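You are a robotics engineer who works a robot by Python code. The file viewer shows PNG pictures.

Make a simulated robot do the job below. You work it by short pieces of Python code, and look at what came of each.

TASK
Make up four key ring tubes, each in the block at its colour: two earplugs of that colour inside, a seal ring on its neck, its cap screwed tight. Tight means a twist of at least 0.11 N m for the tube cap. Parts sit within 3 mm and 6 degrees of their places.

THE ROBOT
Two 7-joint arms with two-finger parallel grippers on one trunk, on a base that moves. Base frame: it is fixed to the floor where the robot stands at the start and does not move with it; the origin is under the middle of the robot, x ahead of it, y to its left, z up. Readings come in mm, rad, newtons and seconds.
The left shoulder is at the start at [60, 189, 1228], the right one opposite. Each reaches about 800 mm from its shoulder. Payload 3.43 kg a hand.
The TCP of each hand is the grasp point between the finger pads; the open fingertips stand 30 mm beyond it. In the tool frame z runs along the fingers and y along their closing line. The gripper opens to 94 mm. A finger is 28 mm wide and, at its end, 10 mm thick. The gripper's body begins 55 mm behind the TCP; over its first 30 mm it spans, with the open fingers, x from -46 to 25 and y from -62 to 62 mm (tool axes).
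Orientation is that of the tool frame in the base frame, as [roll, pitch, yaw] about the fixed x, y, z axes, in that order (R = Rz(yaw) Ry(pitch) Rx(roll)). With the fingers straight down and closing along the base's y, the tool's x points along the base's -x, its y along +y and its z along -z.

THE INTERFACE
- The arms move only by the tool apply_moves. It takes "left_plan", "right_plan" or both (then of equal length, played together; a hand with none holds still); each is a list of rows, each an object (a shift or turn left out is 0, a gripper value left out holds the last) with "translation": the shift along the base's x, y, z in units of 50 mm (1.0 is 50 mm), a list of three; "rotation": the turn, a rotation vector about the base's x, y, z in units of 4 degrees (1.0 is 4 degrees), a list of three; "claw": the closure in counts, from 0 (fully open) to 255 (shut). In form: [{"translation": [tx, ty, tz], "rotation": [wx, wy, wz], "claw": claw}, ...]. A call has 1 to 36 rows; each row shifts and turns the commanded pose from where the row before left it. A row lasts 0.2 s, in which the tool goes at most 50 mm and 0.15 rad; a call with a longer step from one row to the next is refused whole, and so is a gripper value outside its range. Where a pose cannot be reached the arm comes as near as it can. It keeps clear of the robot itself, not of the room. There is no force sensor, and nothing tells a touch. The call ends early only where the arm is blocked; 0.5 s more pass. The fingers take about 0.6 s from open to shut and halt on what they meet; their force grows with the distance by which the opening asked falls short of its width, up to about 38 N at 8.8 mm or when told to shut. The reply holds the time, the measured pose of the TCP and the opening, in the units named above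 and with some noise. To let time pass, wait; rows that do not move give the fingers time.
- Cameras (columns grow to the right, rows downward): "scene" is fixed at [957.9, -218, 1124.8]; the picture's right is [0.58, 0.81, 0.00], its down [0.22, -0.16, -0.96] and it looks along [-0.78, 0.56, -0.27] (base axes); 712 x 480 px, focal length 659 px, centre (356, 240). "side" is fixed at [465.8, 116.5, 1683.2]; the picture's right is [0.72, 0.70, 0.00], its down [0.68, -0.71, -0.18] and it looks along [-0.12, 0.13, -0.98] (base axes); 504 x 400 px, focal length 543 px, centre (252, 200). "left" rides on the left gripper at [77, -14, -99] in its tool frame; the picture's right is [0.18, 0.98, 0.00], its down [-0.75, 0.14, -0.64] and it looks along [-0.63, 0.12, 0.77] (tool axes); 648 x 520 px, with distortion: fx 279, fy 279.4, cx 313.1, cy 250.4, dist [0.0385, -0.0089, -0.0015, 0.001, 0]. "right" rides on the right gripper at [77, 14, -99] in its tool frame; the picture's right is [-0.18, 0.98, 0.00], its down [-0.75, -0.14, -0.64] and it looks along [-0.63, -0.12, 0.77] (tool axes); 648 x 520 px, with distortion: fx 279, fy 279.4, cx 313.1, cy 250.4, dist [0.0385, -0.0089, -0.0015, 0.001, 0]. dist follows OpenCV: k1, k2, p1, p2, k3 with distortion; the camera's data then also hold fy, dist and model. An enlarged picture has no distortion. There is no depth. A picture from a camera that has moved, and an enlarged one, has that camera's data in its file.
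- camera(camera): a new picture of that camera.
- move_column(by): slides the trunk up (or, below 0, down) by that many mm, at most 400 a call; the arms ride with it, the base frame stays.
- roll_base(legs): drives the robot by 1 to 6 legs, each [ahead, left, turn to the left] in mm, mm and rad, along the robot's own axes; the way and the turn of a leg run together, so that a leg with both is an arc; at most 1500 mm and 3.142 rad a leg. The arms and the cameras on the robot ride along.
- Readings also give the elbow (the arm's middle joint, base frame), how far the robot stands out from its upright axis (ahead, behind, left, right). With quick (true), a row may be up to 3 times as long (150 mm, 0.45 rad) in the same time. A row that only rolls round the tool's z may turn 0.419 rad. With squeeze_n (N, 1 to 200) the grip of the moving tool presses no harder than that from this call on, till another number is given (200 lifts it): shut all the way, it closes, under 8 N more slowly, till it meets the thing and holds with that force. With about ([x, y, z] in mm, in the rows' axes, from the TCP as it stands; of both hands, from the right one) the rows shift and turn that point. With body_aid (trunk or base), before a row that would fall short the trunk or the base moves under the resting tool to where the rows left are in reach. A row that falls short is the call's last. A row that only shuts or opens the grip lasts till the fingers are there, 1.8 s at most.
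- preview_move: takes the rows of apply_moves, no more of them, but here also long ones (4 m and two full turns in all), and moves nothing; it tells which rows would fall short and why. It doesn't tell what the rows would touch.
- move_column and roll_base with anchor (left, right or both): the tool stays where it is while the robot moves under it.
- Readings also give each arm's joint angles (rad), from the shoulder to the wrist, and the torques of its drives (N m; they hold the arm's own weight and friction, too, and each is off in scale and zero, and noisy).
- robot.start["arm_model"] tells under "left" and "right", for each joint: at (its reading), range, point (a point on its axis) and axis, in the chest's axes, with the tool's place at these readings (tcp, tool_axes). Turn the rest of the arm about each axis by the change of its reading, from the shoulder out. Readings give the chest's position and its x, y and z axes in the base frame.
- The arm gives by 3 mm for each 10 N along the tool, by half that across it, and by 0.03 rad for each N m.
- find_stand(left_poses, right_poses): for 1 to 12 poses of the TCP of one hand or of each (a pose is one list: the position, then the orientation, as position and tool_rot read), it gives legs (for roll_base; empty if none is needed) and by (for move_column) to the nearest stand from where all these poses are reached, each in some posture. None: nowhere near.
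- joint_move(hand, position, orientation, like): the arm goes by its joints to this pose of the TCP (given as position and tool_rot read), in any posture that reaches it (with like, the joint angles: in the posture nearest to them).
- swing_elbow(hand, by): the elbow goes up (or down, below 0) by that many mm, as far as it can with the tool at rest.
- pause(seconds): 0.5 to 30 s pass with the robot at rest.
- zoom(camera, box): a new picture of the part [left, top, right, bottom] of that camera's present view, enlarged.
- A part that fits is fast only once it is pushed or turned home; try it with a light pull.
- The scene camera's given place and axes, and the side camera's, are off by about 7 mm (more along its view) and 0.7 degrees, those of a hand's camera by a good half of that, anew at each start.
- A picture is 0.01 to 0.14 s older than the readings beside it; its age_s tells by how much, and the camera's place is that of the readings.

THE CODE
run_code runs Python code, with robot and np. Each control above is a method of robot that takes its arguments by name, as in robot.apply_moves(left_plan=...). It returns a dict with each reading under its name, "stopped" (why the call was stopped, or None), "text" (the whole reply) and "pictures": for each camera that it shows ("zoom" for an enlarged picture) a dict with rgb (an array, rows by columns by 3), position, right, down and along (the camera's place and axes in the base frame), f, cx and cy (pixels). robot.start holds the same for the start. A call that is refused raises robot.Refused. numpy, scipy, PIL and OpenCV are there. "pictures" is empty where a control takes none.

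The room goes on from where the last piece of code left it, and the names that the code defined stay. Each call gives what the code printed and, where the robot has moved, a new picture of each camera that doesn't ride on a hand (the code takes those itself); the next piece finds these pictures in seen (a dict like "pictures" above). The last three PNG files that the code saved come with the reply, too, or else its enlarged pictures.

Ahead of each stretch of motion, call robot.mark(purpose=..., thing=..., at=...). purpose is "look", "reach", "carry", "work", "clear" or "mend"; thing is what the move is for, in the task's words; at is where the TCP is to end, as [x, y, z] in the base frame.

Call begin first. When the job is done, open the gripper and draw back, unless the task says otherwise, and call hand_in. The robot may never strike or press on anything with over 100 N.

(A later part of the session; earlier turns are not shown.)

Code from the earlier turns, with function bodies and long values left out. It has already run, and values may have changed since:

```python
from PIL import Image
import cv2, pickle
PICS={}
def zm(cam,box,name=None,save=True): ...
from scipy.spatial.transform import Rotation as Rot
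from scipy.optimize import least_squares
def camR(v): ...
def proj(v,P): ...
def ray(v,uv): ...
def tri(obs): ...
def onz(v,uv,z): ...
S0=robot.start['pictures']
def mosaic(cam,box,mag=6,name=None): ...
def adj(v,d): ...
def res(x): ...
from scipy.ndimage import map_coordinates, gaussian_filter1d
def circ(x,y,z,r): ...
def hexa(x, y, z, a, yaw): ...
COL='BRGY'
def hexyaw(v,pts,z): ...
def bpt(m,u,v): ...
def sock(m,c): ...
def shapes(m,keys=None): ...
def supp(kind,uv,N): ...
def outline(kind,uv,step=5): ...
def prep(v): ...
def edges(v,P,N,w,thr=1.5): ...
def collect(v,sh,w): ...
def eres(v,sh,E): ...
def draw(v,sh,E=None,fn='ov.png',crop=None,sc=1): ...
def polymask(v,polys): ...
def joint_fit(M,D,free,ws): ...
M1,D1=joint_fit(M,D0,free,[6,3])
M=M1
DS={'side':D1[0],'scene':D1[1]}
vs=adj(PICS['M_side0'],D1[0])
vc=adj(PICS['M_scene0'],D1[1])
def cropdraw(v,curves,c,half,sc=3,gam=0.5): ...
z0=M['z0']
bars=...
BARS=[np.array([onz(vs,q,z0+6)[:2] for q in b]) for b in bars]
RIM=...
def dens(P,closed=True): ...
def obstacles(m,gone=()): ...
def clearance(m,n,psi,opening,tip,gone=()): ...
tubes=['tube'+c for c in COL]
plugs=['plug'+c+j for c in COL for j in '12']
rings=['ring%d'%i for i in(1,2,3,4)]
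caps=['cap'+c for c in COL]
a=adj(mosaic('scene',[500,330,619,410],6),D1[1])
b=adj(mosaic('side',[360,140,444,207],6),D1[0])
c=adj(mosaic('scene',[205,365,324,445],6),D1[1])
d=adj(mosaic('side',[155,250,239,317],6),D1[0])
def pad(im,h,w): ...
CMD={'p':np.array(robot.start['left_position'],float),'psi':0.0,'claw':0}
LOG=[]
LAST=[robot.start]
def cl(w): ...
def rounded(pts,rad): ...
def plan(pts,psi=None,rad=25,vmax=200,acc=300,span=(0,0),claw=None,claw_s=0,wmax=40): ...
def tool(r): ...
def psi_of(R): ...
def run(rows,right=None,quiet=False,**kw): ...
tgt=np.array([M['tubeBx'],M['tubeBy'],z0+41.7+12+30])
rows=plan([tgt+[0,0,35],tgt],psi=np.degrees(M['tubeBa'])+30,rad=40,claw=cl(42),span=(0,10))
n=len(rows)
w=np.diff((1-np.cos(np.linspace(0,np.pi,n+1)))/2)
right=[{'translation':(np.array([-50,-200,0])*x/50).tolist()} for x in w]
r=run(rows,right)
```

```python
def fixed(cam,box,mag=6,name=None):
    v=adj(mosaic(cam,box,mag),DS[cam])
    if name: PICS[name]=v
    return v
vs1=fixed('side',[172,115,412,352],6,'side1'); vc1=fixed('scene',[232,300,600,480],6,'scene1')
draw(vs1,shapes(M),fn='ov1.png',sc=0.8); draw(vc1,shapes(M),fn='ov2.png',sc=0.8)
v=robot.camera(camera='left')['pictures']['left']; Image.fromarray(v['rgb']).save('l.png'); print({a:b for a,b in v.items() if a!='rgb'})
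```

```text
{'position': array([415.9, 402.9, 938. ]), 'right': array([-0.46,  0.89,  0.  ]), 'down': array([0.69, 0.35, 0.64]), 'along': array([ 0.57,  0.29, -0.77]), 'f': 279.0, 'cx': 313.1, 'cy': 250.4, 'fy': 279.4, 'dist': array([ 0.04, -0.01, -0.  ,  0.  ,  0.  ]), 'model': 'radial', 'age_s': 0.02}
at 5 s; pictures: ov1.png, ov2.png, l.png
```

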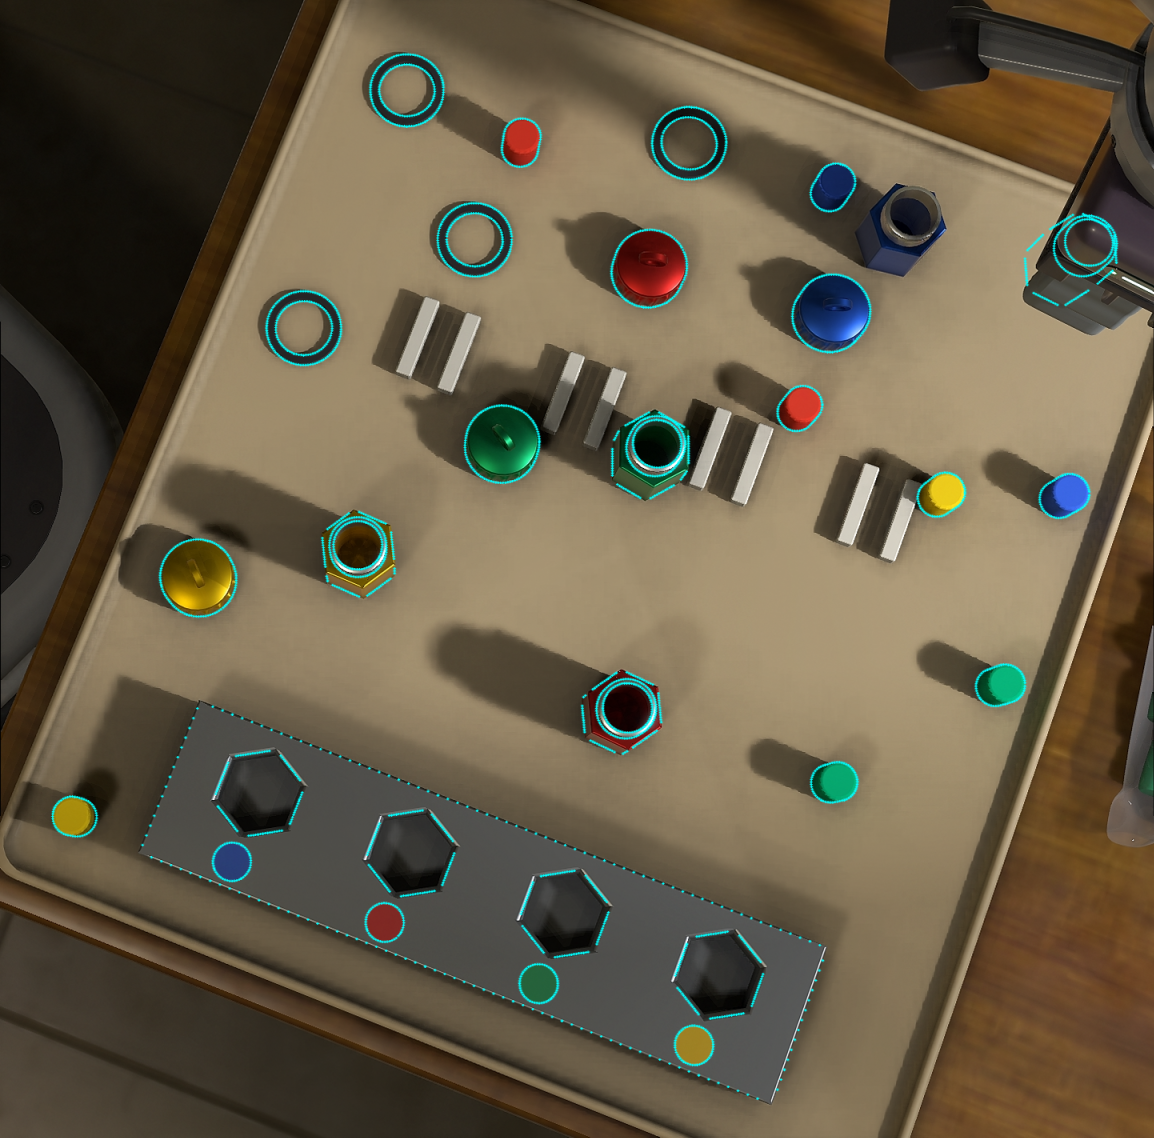

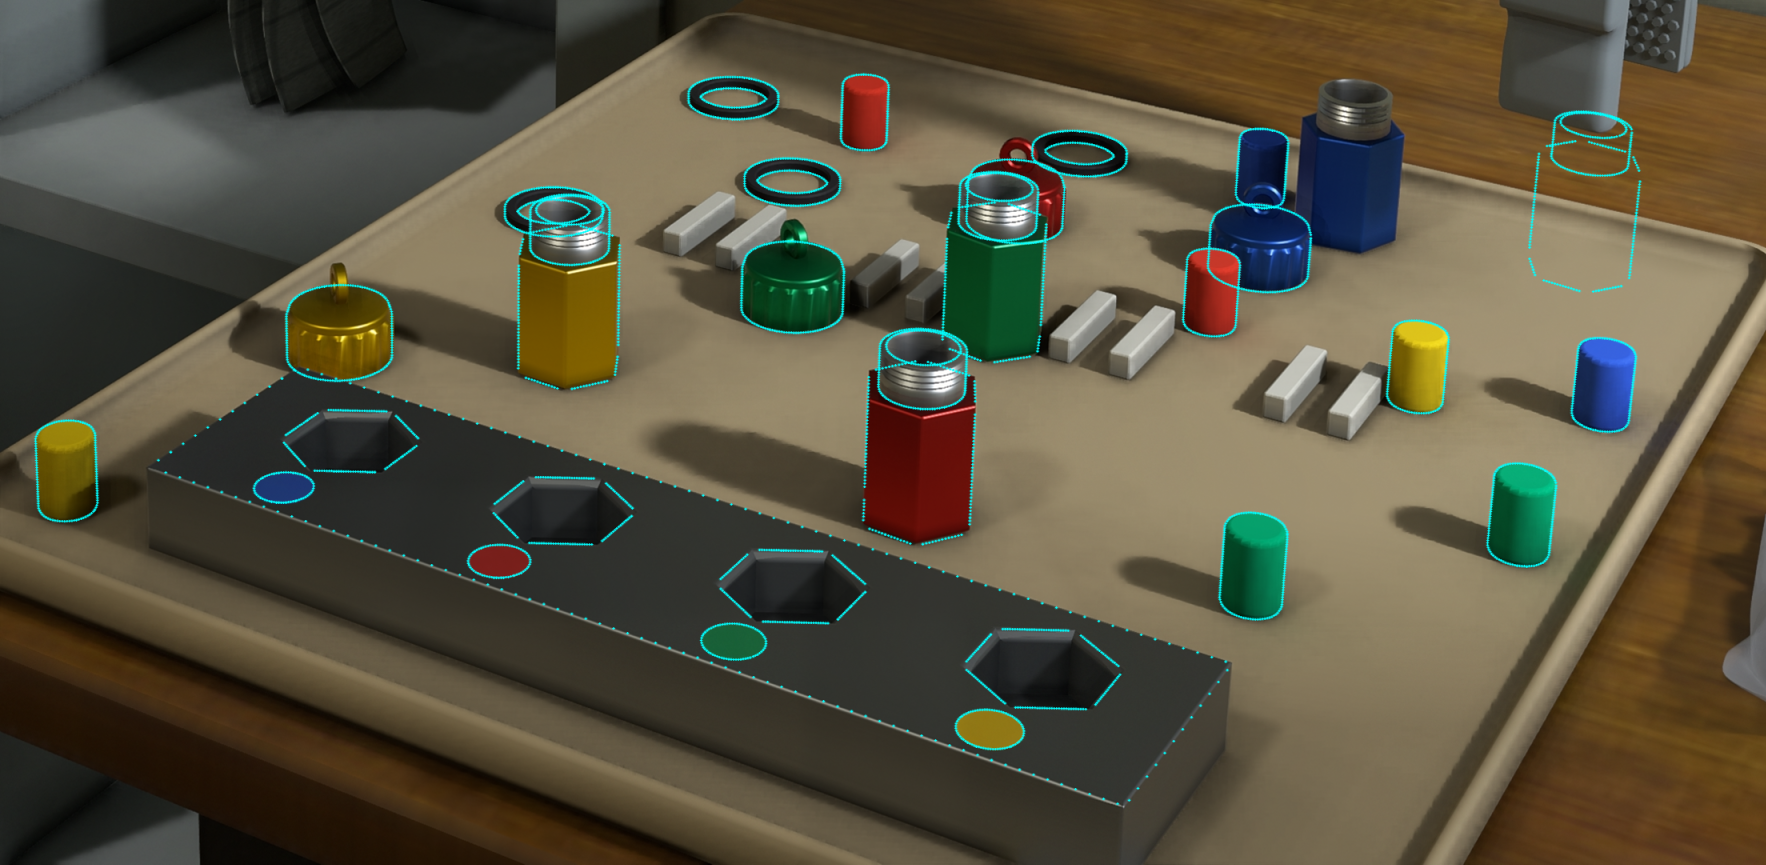

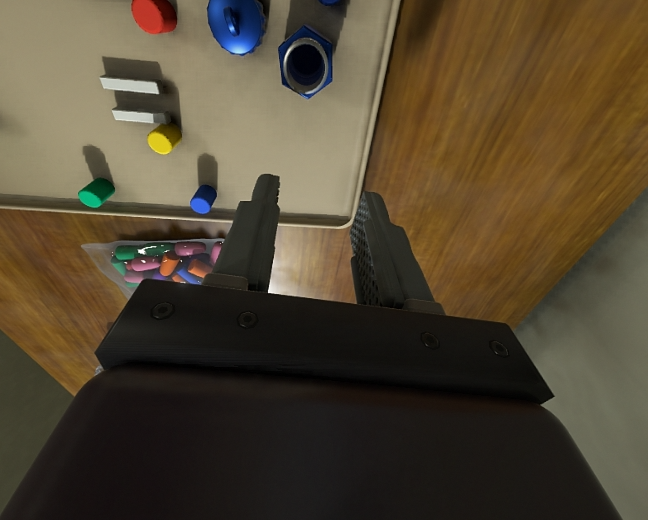

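```python
def fitobj(views,keys,free,m=None,ws=(8,4,2.5),shp=None,prior=None,verbose=True):
    m=dict(M if m is None else m); shp=shp or shapes
    for v in views: prep(v)
    for w in ws:
        sh=shp(m,keys); Es=[collect(v,sh,w*v.get('ws',1)) for v in views]; x0=np.array([m[k] for k in free])
        def res(x):
            mm=dict(m); mm.update(zip(free,x)); sh=shp(mm,keys)
            r=[eres(v,sh,E)/(max(0.6,w/6)*v.get('ws',1)) for v,E in zip(views,Es)]
            if prior: r.append(np.array([(mm[k]-a)/b for k,(a,b) in prior.items()]))
            return np.concatenate(r+[(x-x0)*0.05])
        s=least_squares(res,x0,loss='cauchy',x_scale='jac',max_nfev=25); m.update(zip(free,s.x))
    sh=shp(m,keys); q=[(len(e),round(float(np.mean(abs(e)<1.0*v.get('ws',1))),2) if len(e) else 0) for e,v in [(eres(v,sh,E),v) for v,E in zip(views,Es)]]
    if verbose: print({k:round(float(m[k]),3) for k in free},q)
    m['_q']=q
    return m
def pnp(v,keys,d0=None,ws=(25,10,4,2.5),m=None,sig=(2.,0.006),verbose=True):
    prep(v); sh=shapes(M if m is None else m,keys); d=np.zeros(6) if d0 is None else np.array(d0,float); dp=d.copy()
    for w in ws:
        E=collect(adj(v,d),sh,w)
        f=lambda x: np.r_[eres(adj(v,x),sh,E)/max(0.7,w/5),(x-dp)[:3]/sig[0],(x-dp)[3:]/sig[1]]
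        s=least_squares(f,d,loss='cauchy',x_scale=[1,1,1,.005,.005,.005],max_nfev=25); d=s.x
    w=adj(v,d); q={k:round(float(np.mean(abs(eres(w,sh,{k:E[k]}))<1.2)),2) for k in E}
    if verbose: print('pnp',d[:3],np.degrees(d[3:]),q)
    w['d']=d; w['q']=q
    return w
P,_=tri([(vs1,(911/.8,212/.8)),(vc1,(1355/.8,93/.8))]); print(P)
m=dict(M); m['tubeBx'],m['tubeBy']=P[:2]; d=onz(vs1,(946/.8,228/.8),z0+31.6)-P; m['tubeBa']=np.angle(np.exp(6j*(np.arctan2(d[1],d[0])-np.pi/6)))/6
m=fitobj([vs1,vc1],['tubeB','neckB','noutB'],['tubeBx','tubeBy','tubeBa'],m)
h=mosaic('left',[60,0,400,225],4,'h1')
polymask(h,[[(700,660),(1380,660),(1380,900),(640,900)]])
h1=pnp(h,['plugR2','capB','plugY2','plugG1','plugB2','tubeB','neckB'],d0=D1[2],m=m)
draw(h1,shapes(m),fn='ov1.png')
```

```text
[434.4  407.6  797.36]
{'tubeBx': 435.065, 'tubeBy': 407.668, 'tubeBa': 0.005} [(117, 0.93), (128, 0.93)]
pnp [ 1.19 -0.17  3.19] [-0.41 -0.29  0.12] {'tubeB': 0.86, 'neckB': 1.0, 'capB': 0.82, 'plugB2': 0.88, 'plugR2': 1.0, 'plugG1': 0.98, 'plugY2': 0.96}
at 5 s; pictures: ov1.png
```

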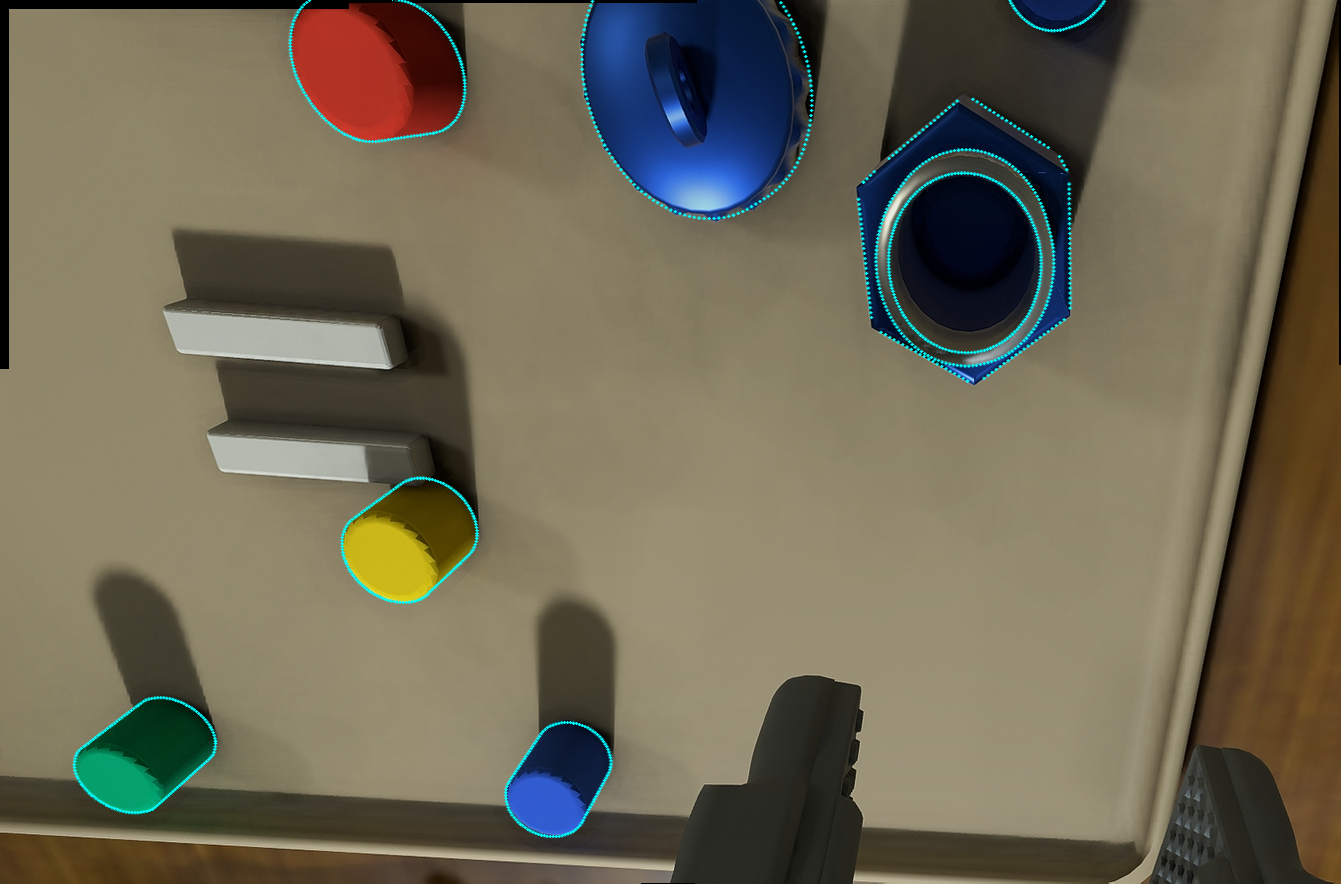

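```python
M=m
def Rtool(psi): return Rot.from_euler('z',psi,degrees=True).as_matrix()@np.diag([-1.,1,-1])
vl=adj(PICS['M_left0'],D1[2])
RS=[camR(vl)@tool(robot.start)[1], camR(h1)@tool(LAST[0])[1]]   # tool->cam
print(np.degrees(Rot.from_matrix(RS[0].T@RS[1]).as_rotvec()))
Rct=Rot.from_matrix(np.array(RS)).mean().as_matrix()
tipc=camR(vl)@(np.array([318.7,342.7,1056.9])-vl['position'])
HE={'R':Rct,'tip':tipc}
def tipworld(v): return v['position']+camR(v).T@HE['tip'], camR(v).T@HE['R']
tp,Rt=tipworld(h1); print('tip',tp,'cmd tip',CMD['p']-[0,0,30],'psi',psi_of(Rt),np.degrees(Rt[:2,2]))
print('cam in tool',-HE['R'].T@HE['tip']+[0,0,30])
w=42.1
C=np.array([tp+Rt@[13.6*sx,(w/2+0.8)*sy,0] for sx in(1,-1) for sy in(1,-1)])
hf=mosaic('left',[240,150,402,280],4); hf=adj(hf,h1['d'])
sf=fixed('scene',[505,260,624,340],6)
a=cropdraw(hf,[(C,(255,0,0))],tp,260,sc=1.5,gam=0.6); b=cropdraw(sf,[(C,(255,0,0))],tp,195,sc=2,gam=0.8)
Image.fromarray(np.hstack([a,b])).save('ov1.png')
a=np.degrees(M['tubeBa'])
for p in(a-30,a+30,a+90,a-90):
    print(p,[(tip,clearance(M,'tubeB',p,36,tip)) for tip in(16,18,21,23)])
```

```text
[-0.33 -0.56 -0.02]
tip [486.51 440.73 809.74] cmd tip [485.8  442.22 810.07] psi 16.523321494870213 [-0.21 -0.08]
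cam in tool [  77.87  -16.73 -101.14]
-29.70878413790781 [(16, (np.float64(0.6), 'capBe')), (18, (np.float64(0.6), 'capBe')), (21, (np.float64(0.6), 'capBe')), (23, (np.float64(0.6), 'capBe'))]
30.29121586209219 [(16, (np.float64(0.0), 'capBe')), (18, (np.float64(0.0), 'capBe')), (21, (np.float64(0.0), 'capBe')), (23, (np.float64(0.0), 'capBe'))]
90.29121586209219 [(16, (np.float64(0.0), 'plugB1')), (18, (np.float64(0.0), 'plugB1')), (21, (np.float64(16.6), 'capBe')), (23, (np.float64(16.6), 'capBe'))]
-89.70878413790781 [(16, (np.float64(0.0), 'plugB1')), (18, (np.float64(0.0), 'plugB1')), (21, (np.float64(16.6), 'capBe')), (23, (np.float64(16.6), 'capBe'))]
at 5 s; pictures: ov1.png
```

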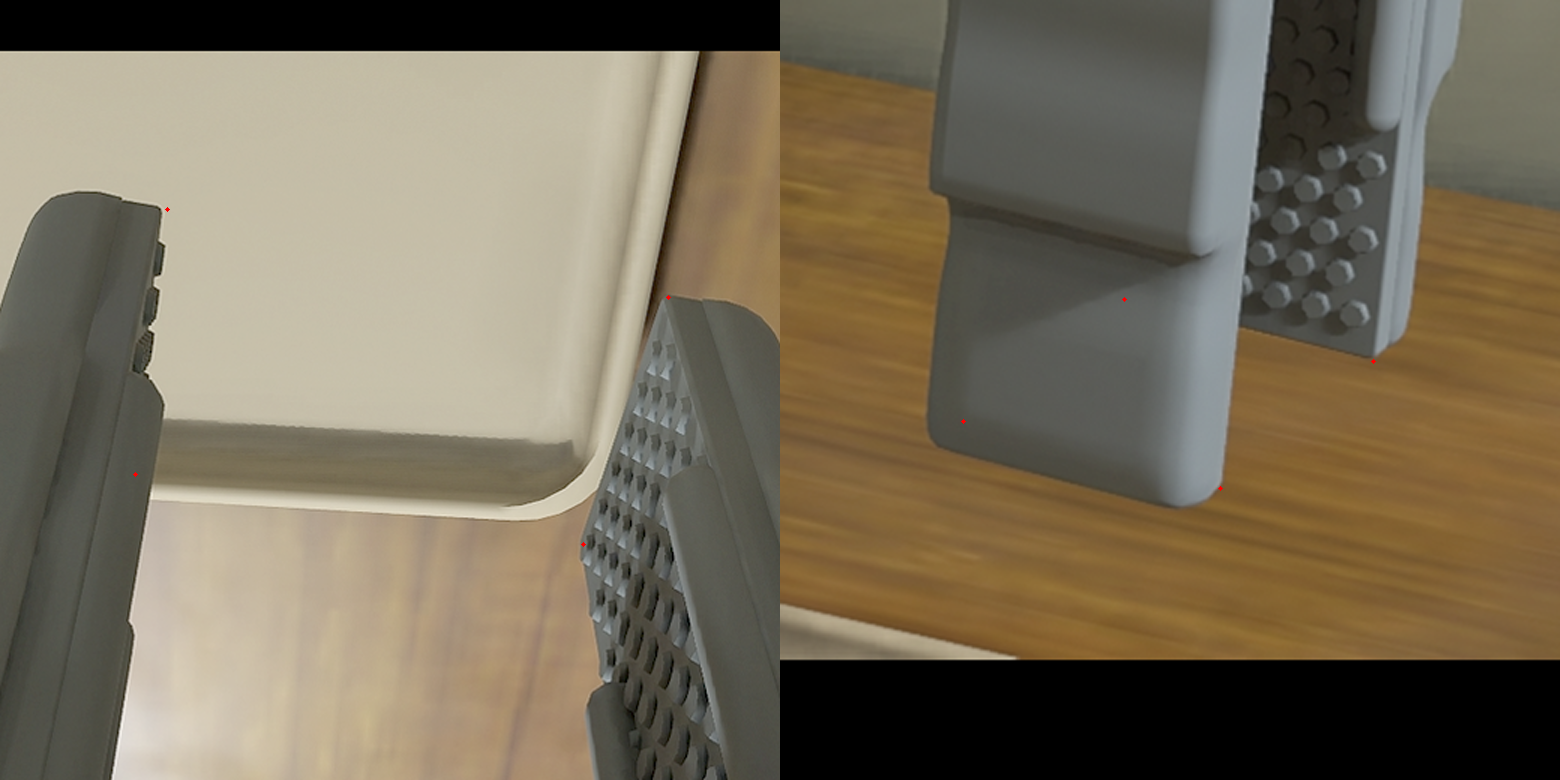

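```python
OFF=tp-(CMD['p']-[0,0,30])
def cmd_for(tip): return np.array(tip,float)+[0,0,30]-OFF
GONE=set(); HELD=[None]; CAL=[]
def fingermask(v,w,tp,Rt,grow=1.5):
    m=np.zeros(v['rgb'].shape[:2],np.uint8)
    boxes=[]
    for s in(1,-1):
        boxes.append([[x,s*y,z] for x in(-14-grow,14+grow) for y in(w/2-grow*0.3,w/2+11+grow) for z in(grow*0.5,-27)])
        boxes.append([[x,s*y,z] for x in(-14-grow,14+grow) for y in(w/2-grow,w/2+18+grow) for z in(-23,-85)])
    boxes.append([[x,y,z] for x in(-46,27) for y in(-64,64) for z in(-83,-100)])
    for b in boxes:
        X=tp+np.array(b)@Rt.T
        if ((X-v['position'])@v['along']).min()<5: continue
        cv2.fillConvexPoly(m,cv2.convexHull(proj(v,X).clip(-2e4,2e4).astype(np.int32)),1)
    return m>0
def occl(v,m,keys):
    mk=np.zeros(v['rgb'].shape[:2],np.uint8)
    for k,(kind,X) in shapes(m,keys).items():
        if ((X-v['position'])@v['along']).min()>5: cv2.fillConvexPoly(mk,cv2.convexHull(proj(v,X).clip(-2e4,2e4).astype(np.int32)),1)
    return cv2.dilate(mk,np.ones((9,9),np.uint8))>0
def predcam(v):
    # camera pose predicted from the commanded pose
    tp=CMD['p']-[0,0,30]+OFF; Rt=Rtool(CMD['psi']); Rc=HE['R']@Rt.T
    w=dict(v); w['right'],w['down'],w['along']=Rc; w['position']=tp-Rc.T@HE['tip']; return w
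def statics(skip=()):
    ks=['block']+['dot'+c for c in COL]
    for c in COL:
        if 'tube'+c not in skip: ks+=['neck'+c] if 'cap'+c not in GONE else []
        if 'tube'+c not in GONE: ks+=['sock'+c]
        if 'tube'+c not in GONE and 'tube'+c not in skip: ks+=['tube'+c]
    for n in plugs+rings: 
        if n not in GONE and n not in skip: ks+=[n]+([n+'i'] if n[0]=='r' else [])
    return ks
def handview(skip=(),box=(60,0,560,290),mag=3,extra=None,verbose=True):
    global OFF
    raw=mosaic('left',list(box),mag); v=predcam(raw); tp,Rt=tipworld(v); w=LAST[0]['left_gripper_width']
    v['mask']=fingermask(v,w,tp,Rt)
    if extra is not None: v['mask']|=extra(v)
    v=pnp(v,statics(skip),ws=(14,7,3.5,2.5),sig=(1.0,0.004),verbose=verbose); tp,Rt=tipworld(v)
    off=tp-(CMD['p']-[0,0,30]); v['tp'],v['Rt'],v['off']=tp,Rt,off
    CAL.append(dict(cmd=CMD['p'].copy(),psi=CMD['psi'],pos=v['position'].copy(),R=camR(v),rawpos=raw['position'],rawR=camR(raw),read=tool(LAST[0]),j=LAST[0]['left_joint angles']))
    print('tip',tp,'off',off,'dpsi %.2f'%((psi_of(Rt)-CMD['psi']+180)%360-180),'tilt',np.degrees(Rt[:2,2]))
    return v
x,y=M['tubeBx'],M['tubeBy']
robot.mark(purpose='reach',thing='blue tube',at=[x,y,z0+52])
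run(plan([cmd_for([x,y,z0+50])],psi=np.degrees(M['tubeBa'])+90,claw=cl(38)))
v=handview(); draw(v,shapes(M,statics()),fn='ov1.png')
m=fitobj([v],['tubeB','neckB','noutB'],['tubeBx','tubeBy','tubeBa'])
```

```text
t 7.5 n10 cmd [434.36 409.16 836.69] 90.3 err [ 2.24 -1.26  1.71] psi 89.9 tilt [-0.15  0.06] w 38.3 tq [-0.12, -14.08, -8.41, -2.86, -0.01, -0.14, -0.04] 
pnp [2.24 0.81 1.81] [-0.25  0.4  -0.16] {'tubeB': 1.0, 'neckB': 1.0, 'plugB1': 1.0, 'plugB2': 1.0, 'plugR1': 1.0, 'plugR2': 1.0, 'ring3': 1.0, 'ring3i': 1.0, 'plugY2': 1.0}
tip [436.62 407.97 807.96] off [ 2.26 -1.19  1.27] dpsi -0.16 tilt [-0.4  -0.24]
{'tubeBx': 435.09, 'tubeBy': 407.661, 'tubeBa': 0.013} [(154, 0.97)]
at 7 s; pictures: scene, side, ov1.png
```

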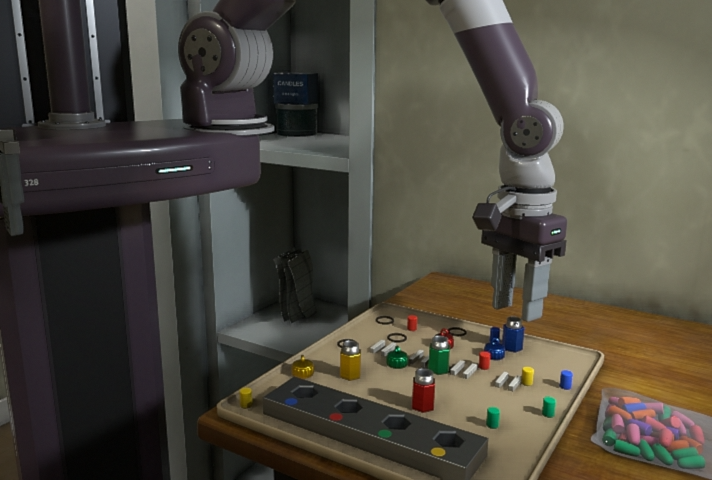

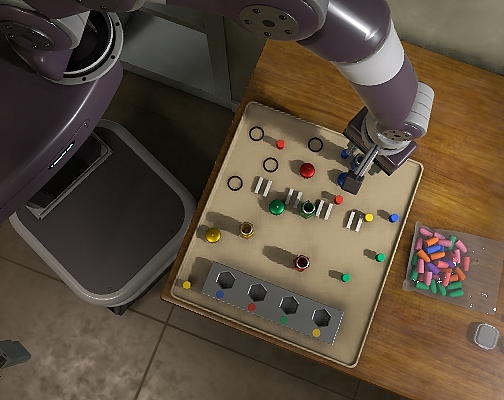

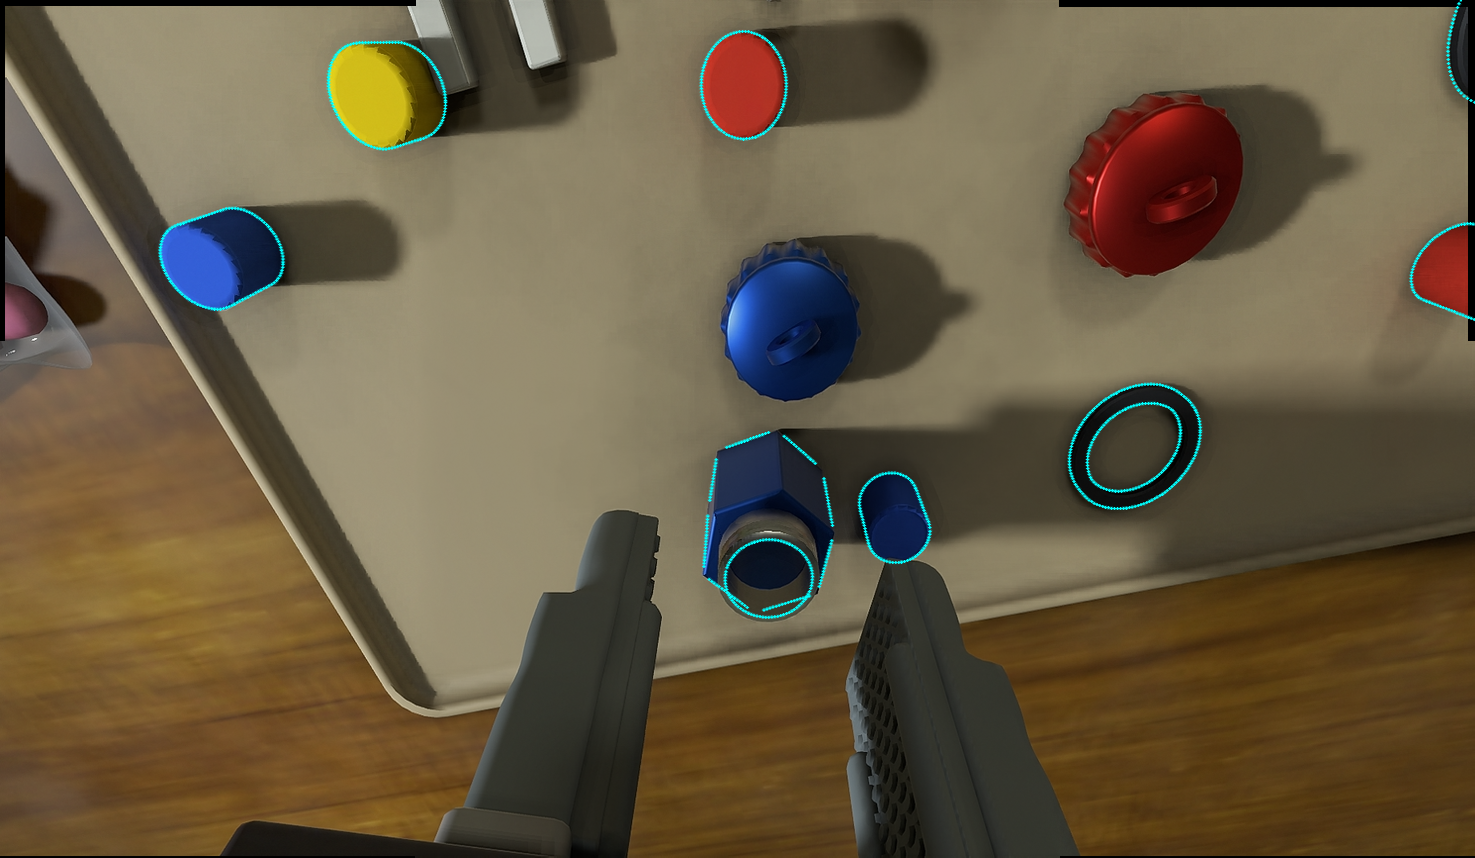

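```python
OFF=v['off'].copy()
run(plan([cmd_for([x,y,z0+40]),cmd_for([x,y,z0+22.7])],psi=90.6,rad=8,vmax=80,acc=200))
v=handview()
run([{'claw':255}],squeeze_n=20)
v=handview(skip=['tubeB']); draw(v,shapes(M,statics()),fn='ov1.png')
m=dict(M); m['tubeBz']=0.
m=fitobj([v],['tubeB','neckB','noutB'],['tubeBx','tubeBy','tubeBa','tubeBz'],m)
```

```text
t 9.0 n5 cmd [432.81 408.86 807.79] 90.6 err [-0.41 -1.06  1.21] psi 90.5 tilt [-0.26  0.05] w 38.3 tq [-0.92, -13.95, -8.31, -2.75, -0.02, -0.12, 0.02] 
pnp [-0.65  0.62 -1.14] [-0.26  0.5  -0.08] {'tubeB': 0.78, 'neckB': 1.0, 'plugB1': 1.0, 'plugB2': 0.99, 'plugR2': 1.0, 'ring3': 1.0, 'ring3i': 1.0, 'plugY2': 1.0}
tip [433.38 407.71 777.73] off [ 0.57 -1.15 -0.07] dpsi -0.08 tilt [-0.5  -0.26]
t 10.1 n1 cmd [432.81 408.86 807.79] 90.6 err [-0.71 -1.56  1.11] psi 90.6 tilt [-0.02 -0.11] w 23.5 tq [-0.63, -13.81, -8.55, -2.93, 0.01, -0.08, -0.06] 
pnp [-1.59 -0.04 -1.17] [-0.25  0.15 -0.07] {'plugB1': 1.0, 'plugB2': 1.0, 'plugR2': 1.0, 'ring3': 1.0, 'ring3i': 1.0, 'plugY2': 1.0}
tip [433.23 407.07 777.61] off [ 0.42 -1.78 -0.19] dpsi -0.07 tilt [-0.15 -0.25]
{'tubeBx': 433.344, 'tubeBy': 407.43, 'tubeBa': -346.65, 'tubeBz': -0.309} [(97, 0.91)]
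at 10 s; pictures: scene, side, ov1.png
```

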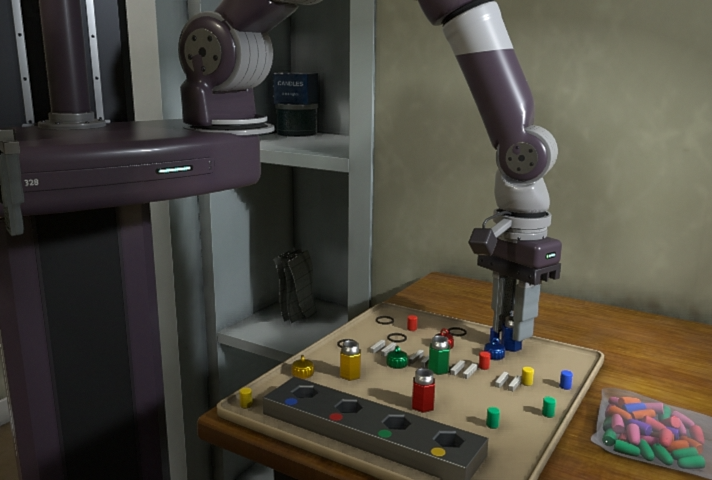

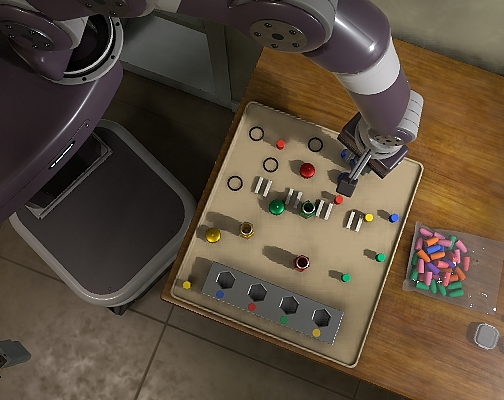

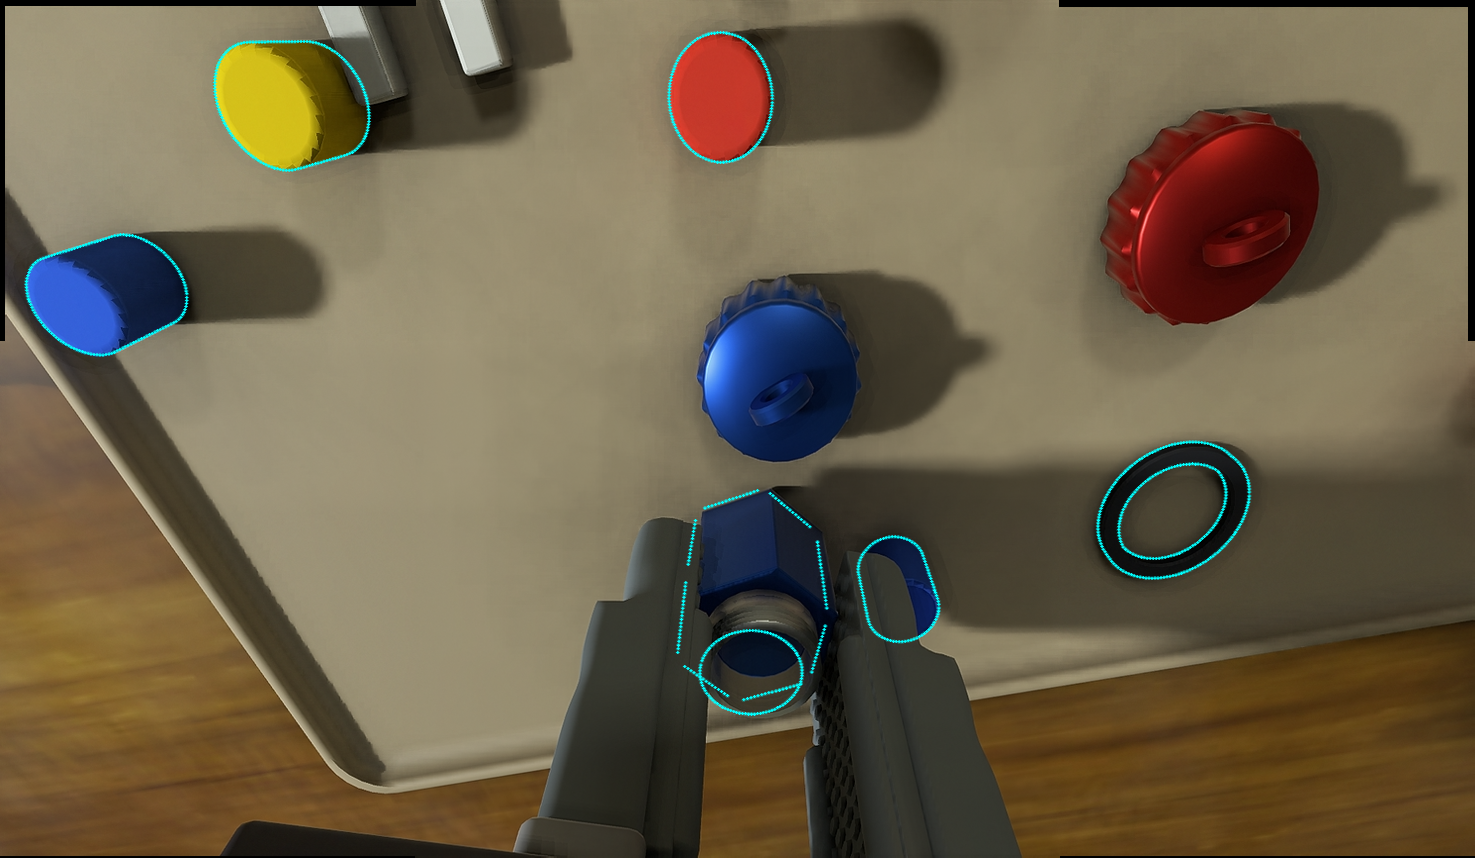

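```python
OFF=np.array([0.55,-1.2,-0.15])
GRIP={'h':v['tp'][2]-z0}
BYAW=np.degrees(M['byaw']); ZS=z0+M['bh']-14
def held_shape(kind):
    def f(m,keys=None):
        R=Rot.from_rotvec([m.get('hrx',0),m.get('hry',0),0]).as_matrix(); c=np.array([m['hx'],m['hy'],m['hz']]); T=lambda X: X@R.T+c
        if kind=='tube':
            return {'hb':('poly',T(np.r_[hexa(0,0,0,M['ta'],m['ha']),hexa(0,0,M['thh'],M['ta'],m['ha'])])),'hn':('hull',T(circ(0,0,M['tht'],M['tni']))),
                    'ho':('hull',T(np.r_[circ(0,0,M['tht']-.3,M['tno']),circ(0,0,M['thh']+.1,M['tno'])]))}
        if kind=='plug':
            b=1.;r=M['pr'];h=M['ph']
            return {'hb':('hull',T(np.r_[circ(0,0,0,r-b),circ(0,0,b*.3,r-b*.3),circ(0,0,b,r),circ(0,0,h-b,r),circ(0,0,h-b*.3,r-b*.3),circ(0,0,h,r-b)]))}
        if kind=='ring':
            return {'hb':('hull',T(np.r_[circ(0,0,0,M['ro']),circ(0,0,M['rh'],M['ro'])])),'hi':('inner',T(np.r_[circ(0,0,0,M['ri']),circ(0,0,M['rh'],M['ri'])]))}
        if kind=='cap':
            return {'hb':('hull',T(np.r_[circ(0,0,0,M['cr']),circ(0,0,M['ch']-2,M['cr']),circ(0,0,M['ch'],M['cr2'])]))}
    return f
def sceneat(P,mag=6):
    q=proj(adj(S0['scene'],DS['scene']),P)[0]; W,H=712/mag,480/mag
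    v=fixed('scene',[q[0]-W/2,q[1]-H/2,q[0]+W/2-1,q[1]+H/2-1],mag); return v
def silmask(v,sh,grow=9):
    mk=np.zeros(v['rgb'].shape[:2],np.uint8)
    for k,(kind,X) in sh.items(): cv2.fillConvexPoly(mk,cv2.convexHull(proj(v,X).astype(np.int32)),1)
    return cv2.dilate(mk,np.ones((grow,grow),np.uint8))>0
def panel(items,fn='ov1.png',size=520):
    ims=[]
    for v,sh,c,halfmm in items:
        dist=(np.array(c)-v['position'])@v['along']; half=int(halfmm*v['f']/dist); sc=size/2/half
        q=proj(v,c)[0]; x0,y0=int(q[0]-half),int(q[1]-half)
        pad=cv2.copyMakeBorder(v['rgb'],800,800,800,800,cv2.BORDER_CONSTANT); im=pad[y0+800:y0+800+2*half,x0+800:x0+800+2*half]
        im=cv2.resize((255*(im/255.)**0.7).astype(np.uint8),(size,size),interpolation=cv2.INTER_CUBIC)
        for k,(kind,X) in sh.items():
            P,N=outline(kind,(proj(v,X)-[x0,y0])*sc,step=7)
            for u in P: cv2.circle(im,(int(round((u[0]-.5)*4)),int(round((u[1]-.5)*4))),4,(0,255,255) if k[0]=='h' else (255,0,255),-1,cv2.LINE_AA,2)
        ims.append(im)
    Image.fromarray(np.hstack(ims)).save(fn)
def measure_held(kind,name,show=(),skip=(),tilt=True):
    shp=held_shape(kind); tp0=CMD['p']-[0,0,30]+OFF
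    m={'hx':tp0[0],'hy':tp0[1],'hz':tp0[2]-GRIP['h'],'ha':np.radians(CMD['psi']+90),'hrx':0.,'hry':0.}
    v=handview(skip=[name]+list(skip),extra=lambda v: silmask(v,shp(m),25),verbose=False); print('  pnp',v['q'])
    tp,Rt=v['tp'],v['Rt']; w=LAST[0]['left_gripper_width']; v['mask']=fingermask(v,w,tp,Rt,0.8)
    s=sceneat(tp-[0,0,GRIP['h']/2+5]); s['mask']=fingermask(s,w,tp,Rt,0.8)
    m.update(hx=tp[0],hy=tp[1],hz=tp[2]-GRIP['h'])
    free=['hx','hy','hz']+(['hrx','hry'] if tilt else [])+(['ha'] if kind=='tube' else [])
    pr={'hz':(m['hz'],1.0),'hrx':(0,0.03),'hry':(0,0.03),'ha':(m['ha'],0.02)}
    m=fitobj([v,s],None,free,m,ws=(9,5,3,2.5),shp=shp,prior=pr,verbose=False)
    c=np.array([m['hx'],m['hy'],m['hz']]); print('held base',c,'in tool',Rt.T@(c-tp),'tilt',np.degrees([m['hrx'],m['hry']]),'yaw %.1f'%np.degrees(m['ha']),m['_q'])
    sh={**shp(m),**shapes(M,list(show))}; panel([(v,sh,c+[0,0,3],28),(s,sh,c+[0,0,3],28)])
    return c,m,v,s
sx,sy=sock(M,'B'); up=z0+58+GRIP['h']
robot.mark(purpose='carry',thing='blue tube',at=[sx,sy,ZS+GRIP['h']+30])
p0=CMD['p'].copy()
run(plan([[p0[0],p0[1],up+30+8],cmd_for([sx,sy,up+8]),cmd_for([sx,sy,z0+25+GRIP['h']])],psi=BYAW+30,rad=[32,26],span=(35,20)))
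c,m,v,s=measure_held('tube','tubeB',['sockB']); print('target',sx,sy,'err',c[:2]-[sx,sy])
```

```text
t 14.2 n16 cmd [411.12 107.23 832.76] 53.0 err [-0.52 -1.53  0.24] psi 53.3 tilt [-0.06  0.26] w 23.4 tq [-0.61, -11.52, -7.76, -2.24, 0.01, -0.12, -0.03] 
tip [411.29 107.41 802.03] off [ 0.17  0.18 -0.73] dpsi 0.21 tilt [-0.26  0.22]
  pnp {'dotB': 1.0, 'sockB': 1.0, 'dotR': 1.0, 'dotG': 1.0, 'tubeY': 1.0, 'neckY': 1.0, 'plugY1': 1.0, 'ring4': 1.0, 'ring4i': 1.0, 'block': 0.63}
held base [411.9  107.27 781.57] in tool [-0.24 -0.7  20.46] tilt [ 0.57 -0.79] yaw 142.9 [(93, 0.84), (36, 1.0)]
target 411.6741487364899 106.03216860586053 err [0.23 1.24]
at 14 s; pictures: scene, side, ov1.png
```

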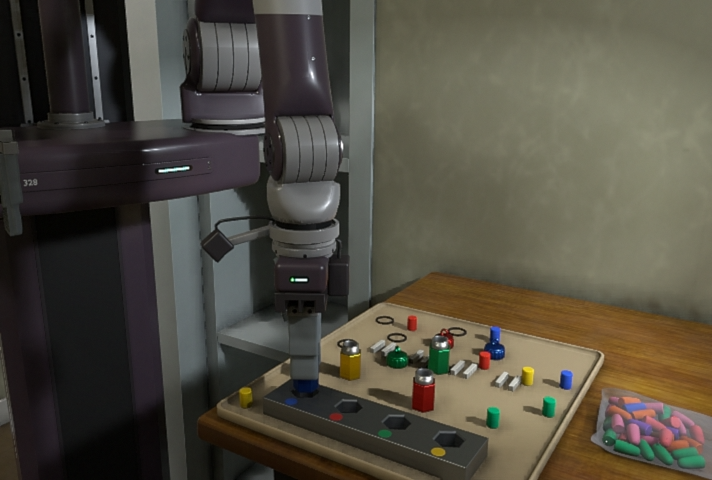

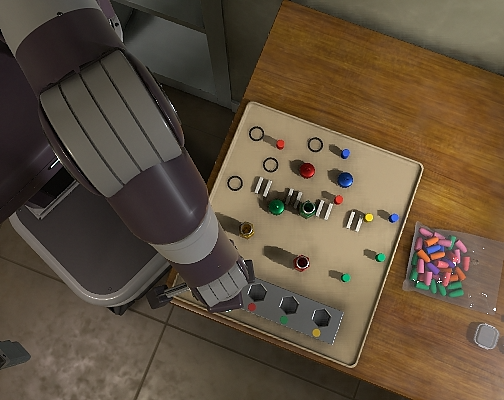

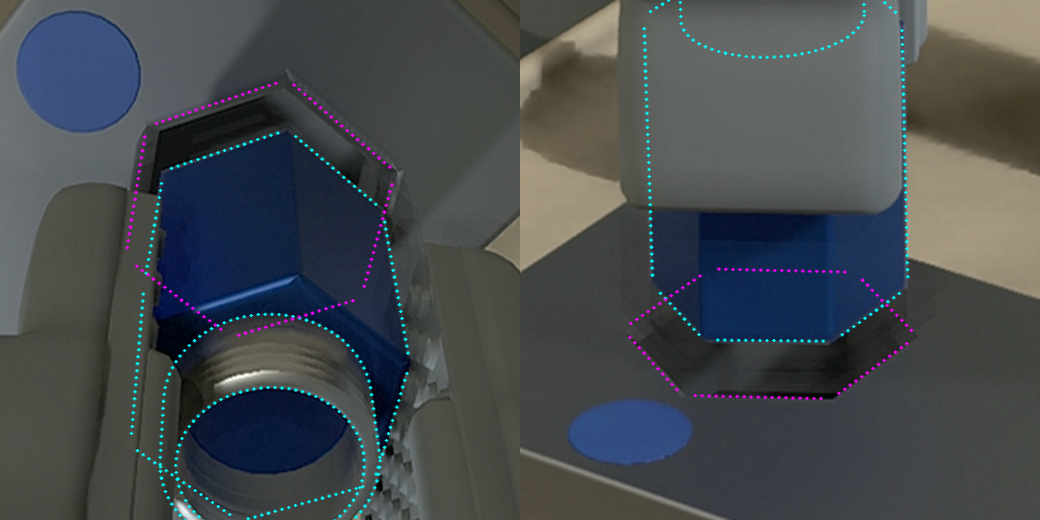

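```python
def lower(c,xy,zmid,zend,vmax=30,psi=None):
    d=np.array([xy[0]-c[0],xy[1]-c[1],0]); p=CMD['p']
    return run(plan([p+d+[0,0,zmid-c[2]],p+d+[0,0,zend-c[2]]],psi=psi,rad=1.0,vmax=vmax,acc=120))
lower(c,(sx,sy),778.3,ZS+0.3)
OFF=v['off'].copy()
c,m,v,s=measure_held('tube','tubeB',['sockB']); print('err',c-[sx,sy,ZS])
```

```text
t 15.4 n5 cmd [410.9  106.   813.78] 53.0 err [-0.6  -0.8   1.62] psi 53.3 tilt [-0.15  0.33] w 23.4 tq [-0.56, -11.48, -8.59, -3.19, -0.09, -0.37, 0.03] 
tip [411.55 106.36 784.92] off [0.65 0.36 1.13] dpsi 0.20 tilt [-0.46  0.18]
  pnp {'dotB': 1.0, 'dotR': 1.0, 'tubeY': 0.88, 'plugY1': 1.0, 'ring4': 1.0, 'ring4i': 1.0, 'block': 0.76}
held base [412.01 106.47 763.59] in tool [-0.41 -0.47 21.33] tilt [ 0.15 -0.28] yaw 143.0 [(78, 0.97), (0, 0)]
err [0.33 0.44 1.29]
at 15 s; pictures: scene, side, ov1.png
```

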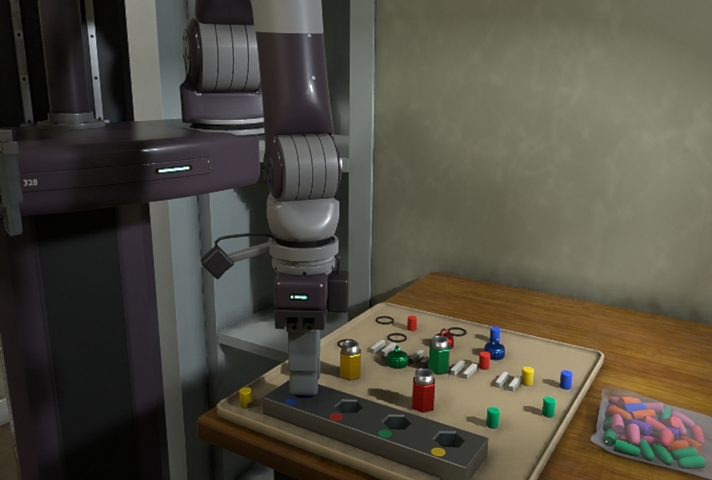

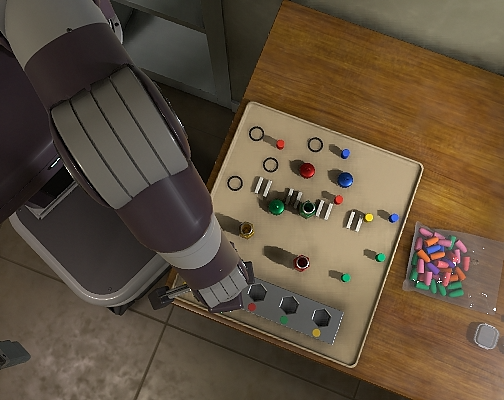

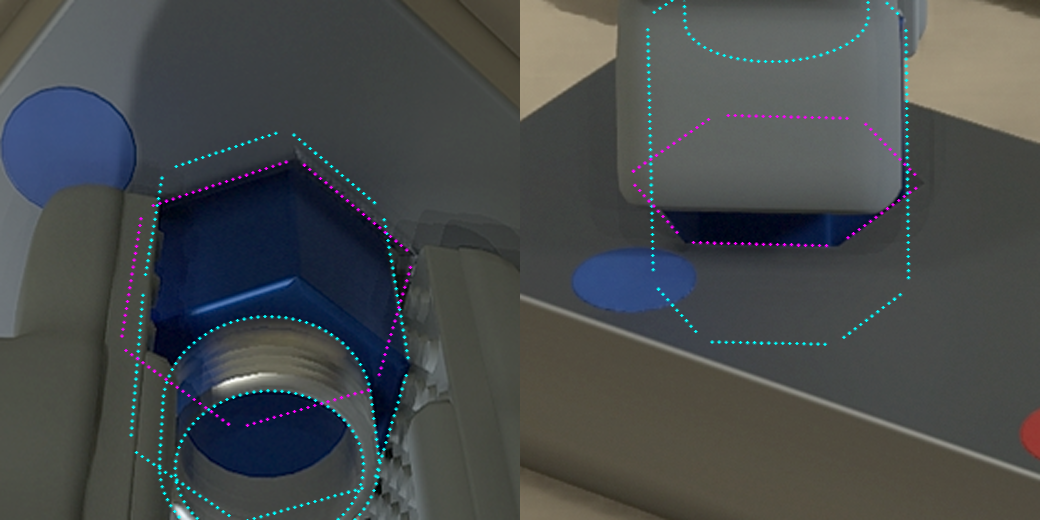

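```python
def plan(pts,psi=None,rad=25,vmax=200,acc=300,span=(0,0),claw=None,claw_s=0,wmax=40,soft=True):
    S,P=rounded([CMD['p']]+list(pts),rad); L=S[-1]; ds=S[1]
    psi=CMD['psi'] if psi is None else psi
    u=np.clip((S-span[0])/max(L-span[0]-span[1],1e-6),0,1); u=gaussian_filter1d(u,6,mode='nearest'); u=(u-u[0])/(u[-1]-u[0]); A=CMD['psi']+(psi-CMD['psi'])*u
    k=np.linalg.norm(np.gradient(np.gradient(P,ds,axis=0),ds,axis=0),axis=1)
    v=np.minimum(np.minimum(vmax,np.sqrt(acc*1.3/np.maximum(k,1e-6))),wmax/np.maximum(abs(np.gradient(A,ds)),1e-9)); v[0]=v[-1]=0
    if soft: v=np.minimum(v,np.sqrt(2*40*(L-S))+3.0*np.maximum(L-S-6,0))
    for i in range(1,len(v)): v[i]=min(v[i],np.sqrt(v[i-1]**2+2*acc*ds))
    for i in range(len(v)-2,-1,-1): v[i]=min(v[i],np.sqrt(v[i+1]**2+2*acc*0.7*ds))
    T=np.r_[0,np.cumsum(2*ds/(v[1:]+v[:-1]))]; n=max(1,int(np.ceil(T[-1]/0.2))); s=np.interp(np.linspace(0,T[-1],n+1),T,S)
    Q=np.c_[[np.interp(s,S,P[:,j]) for j in range(3)]].T; B=np.interp(s,S,A); rows=[]
    for i in range(n):
        r={'translation':((Q[i+1]-Q[i])/50).tolist(),'rotation':[0,0,float((B[i+1]-B[i])/4)]}
        if claw is not None and s[i]>=claw_s: r['claw']=claw
        rows.append(r)
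    return rows
OFF0=np.array([0.55,-0.5,0.6])
def placed_tube(c):
    k='tube'+c; M[k+'x'],M[k+'y']=sock(M,c); M[k+'a']=M['byaw']; M[k+'z']=ZS-z0; GONE.add(k)
def letgo(thing,w,rise):
    robot.mark(purpose='clear',thing=thing,at=(CMD['p']+[0,0,rise]).tolist())
    return run([{'claw':cl(w)}],quiet=True)
def reach(name,thing,psi,tip_hover,tip_grasp,w,travel=826,rad=(16,16)):
    global OFF
    OFF=OFF0.copy(); x,y=M[name+'x'],M[name+'y']; p0=CMD['p'].copy()
    robot.mark(purpose='reach',thing=thing,at=[x,y,z0+tip_grasp+30])
    rise=travel+30-OFF[2]-p0[2]
    run(plan([p0+[0,0,rise],cmd_for([x,y,travel]),cmd_for([x,y,z0+tip_hover])],psi=psi,rad=list(rad),span=(max(rise-12,0),10),claw=cl(w),claw_s=max(rise-10,0)))
    v=handview(verbose=False); print('  pnp',v['q']); OFF=v['off'].copy()
    return v
letgo('blue tube',38,30); placed_tube('B')
v=reach('tubeY','yellow tube',np.degrees(M['tubeYa'])+30,48,19,38)
m=fitobj([v],['tubeY','neckY','noutY'],['tubeYx','tubeYy','tubeYa'],prior={'tubeYa':(M['tubeYa'],0.1)}); print(M['tubeYx'],M['tubeYy'],M['tubeYa'])
s=sceneat([*sock(M,'B'),790]); m=fitobj([s],['neckB','noutB'],['tubeBx','tubeBy','tubeBz'],prior={'tubeBx':(M['tubeBx'],.4),'tubeBy':(M['tubeBy'],.4)})
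panel([(v,shapes(M,['tubeY','neckY']),[M['tubeYx'],M['tubeYy'],790],45),(s,shapes(M,['tubeB','neckB','noutB']),[*sock(M,'B'),790],28)])
```

```text
t 18.6 n12 cmd [377.58 189.53 833.77] 20.5 err [-0.18 -0.53 -0.27] psi 20.5 tilt [-0.04 -0.05] w 38.5 tq [-0.43, -10.41, -7.34, -1.64, -0.03, -0.08, 0.0] 
tip [378.75 189.76 802.88] off [ 1.17  0.23 -0.88] dpsi -0.02 tilt [-0.07  0.01]
  pnp {'dotB': 1.0, 'neckB': 0.88, 'dotR': 1.0, 'sockR': 0.77, 'plugR1': 1.0, 'ring2': 1.0, 'ring2i': 0.98, 'ring3': 1.0, 'ring3i': 0.96, 'tubeY': 0.81, 'neckY': 1.0, 'plugY1': 0.94, 'ring4': 1.0, 'ring4i': 0.98, 'block': 0.97}
{'tubeYx': 378.175, 'tubeYy': 189.073, 'tubeYa': -0.166} [(127, 0.91)]
378.1307579917752 189.027220755938 -0.16612450524930725
{'tubeBx': 411.717, 'tubeBy': 106.22, 'tubeBz': 5.903} [(77, 0.9)]
at 19 s; pictures: scene, side, ov1.png
```

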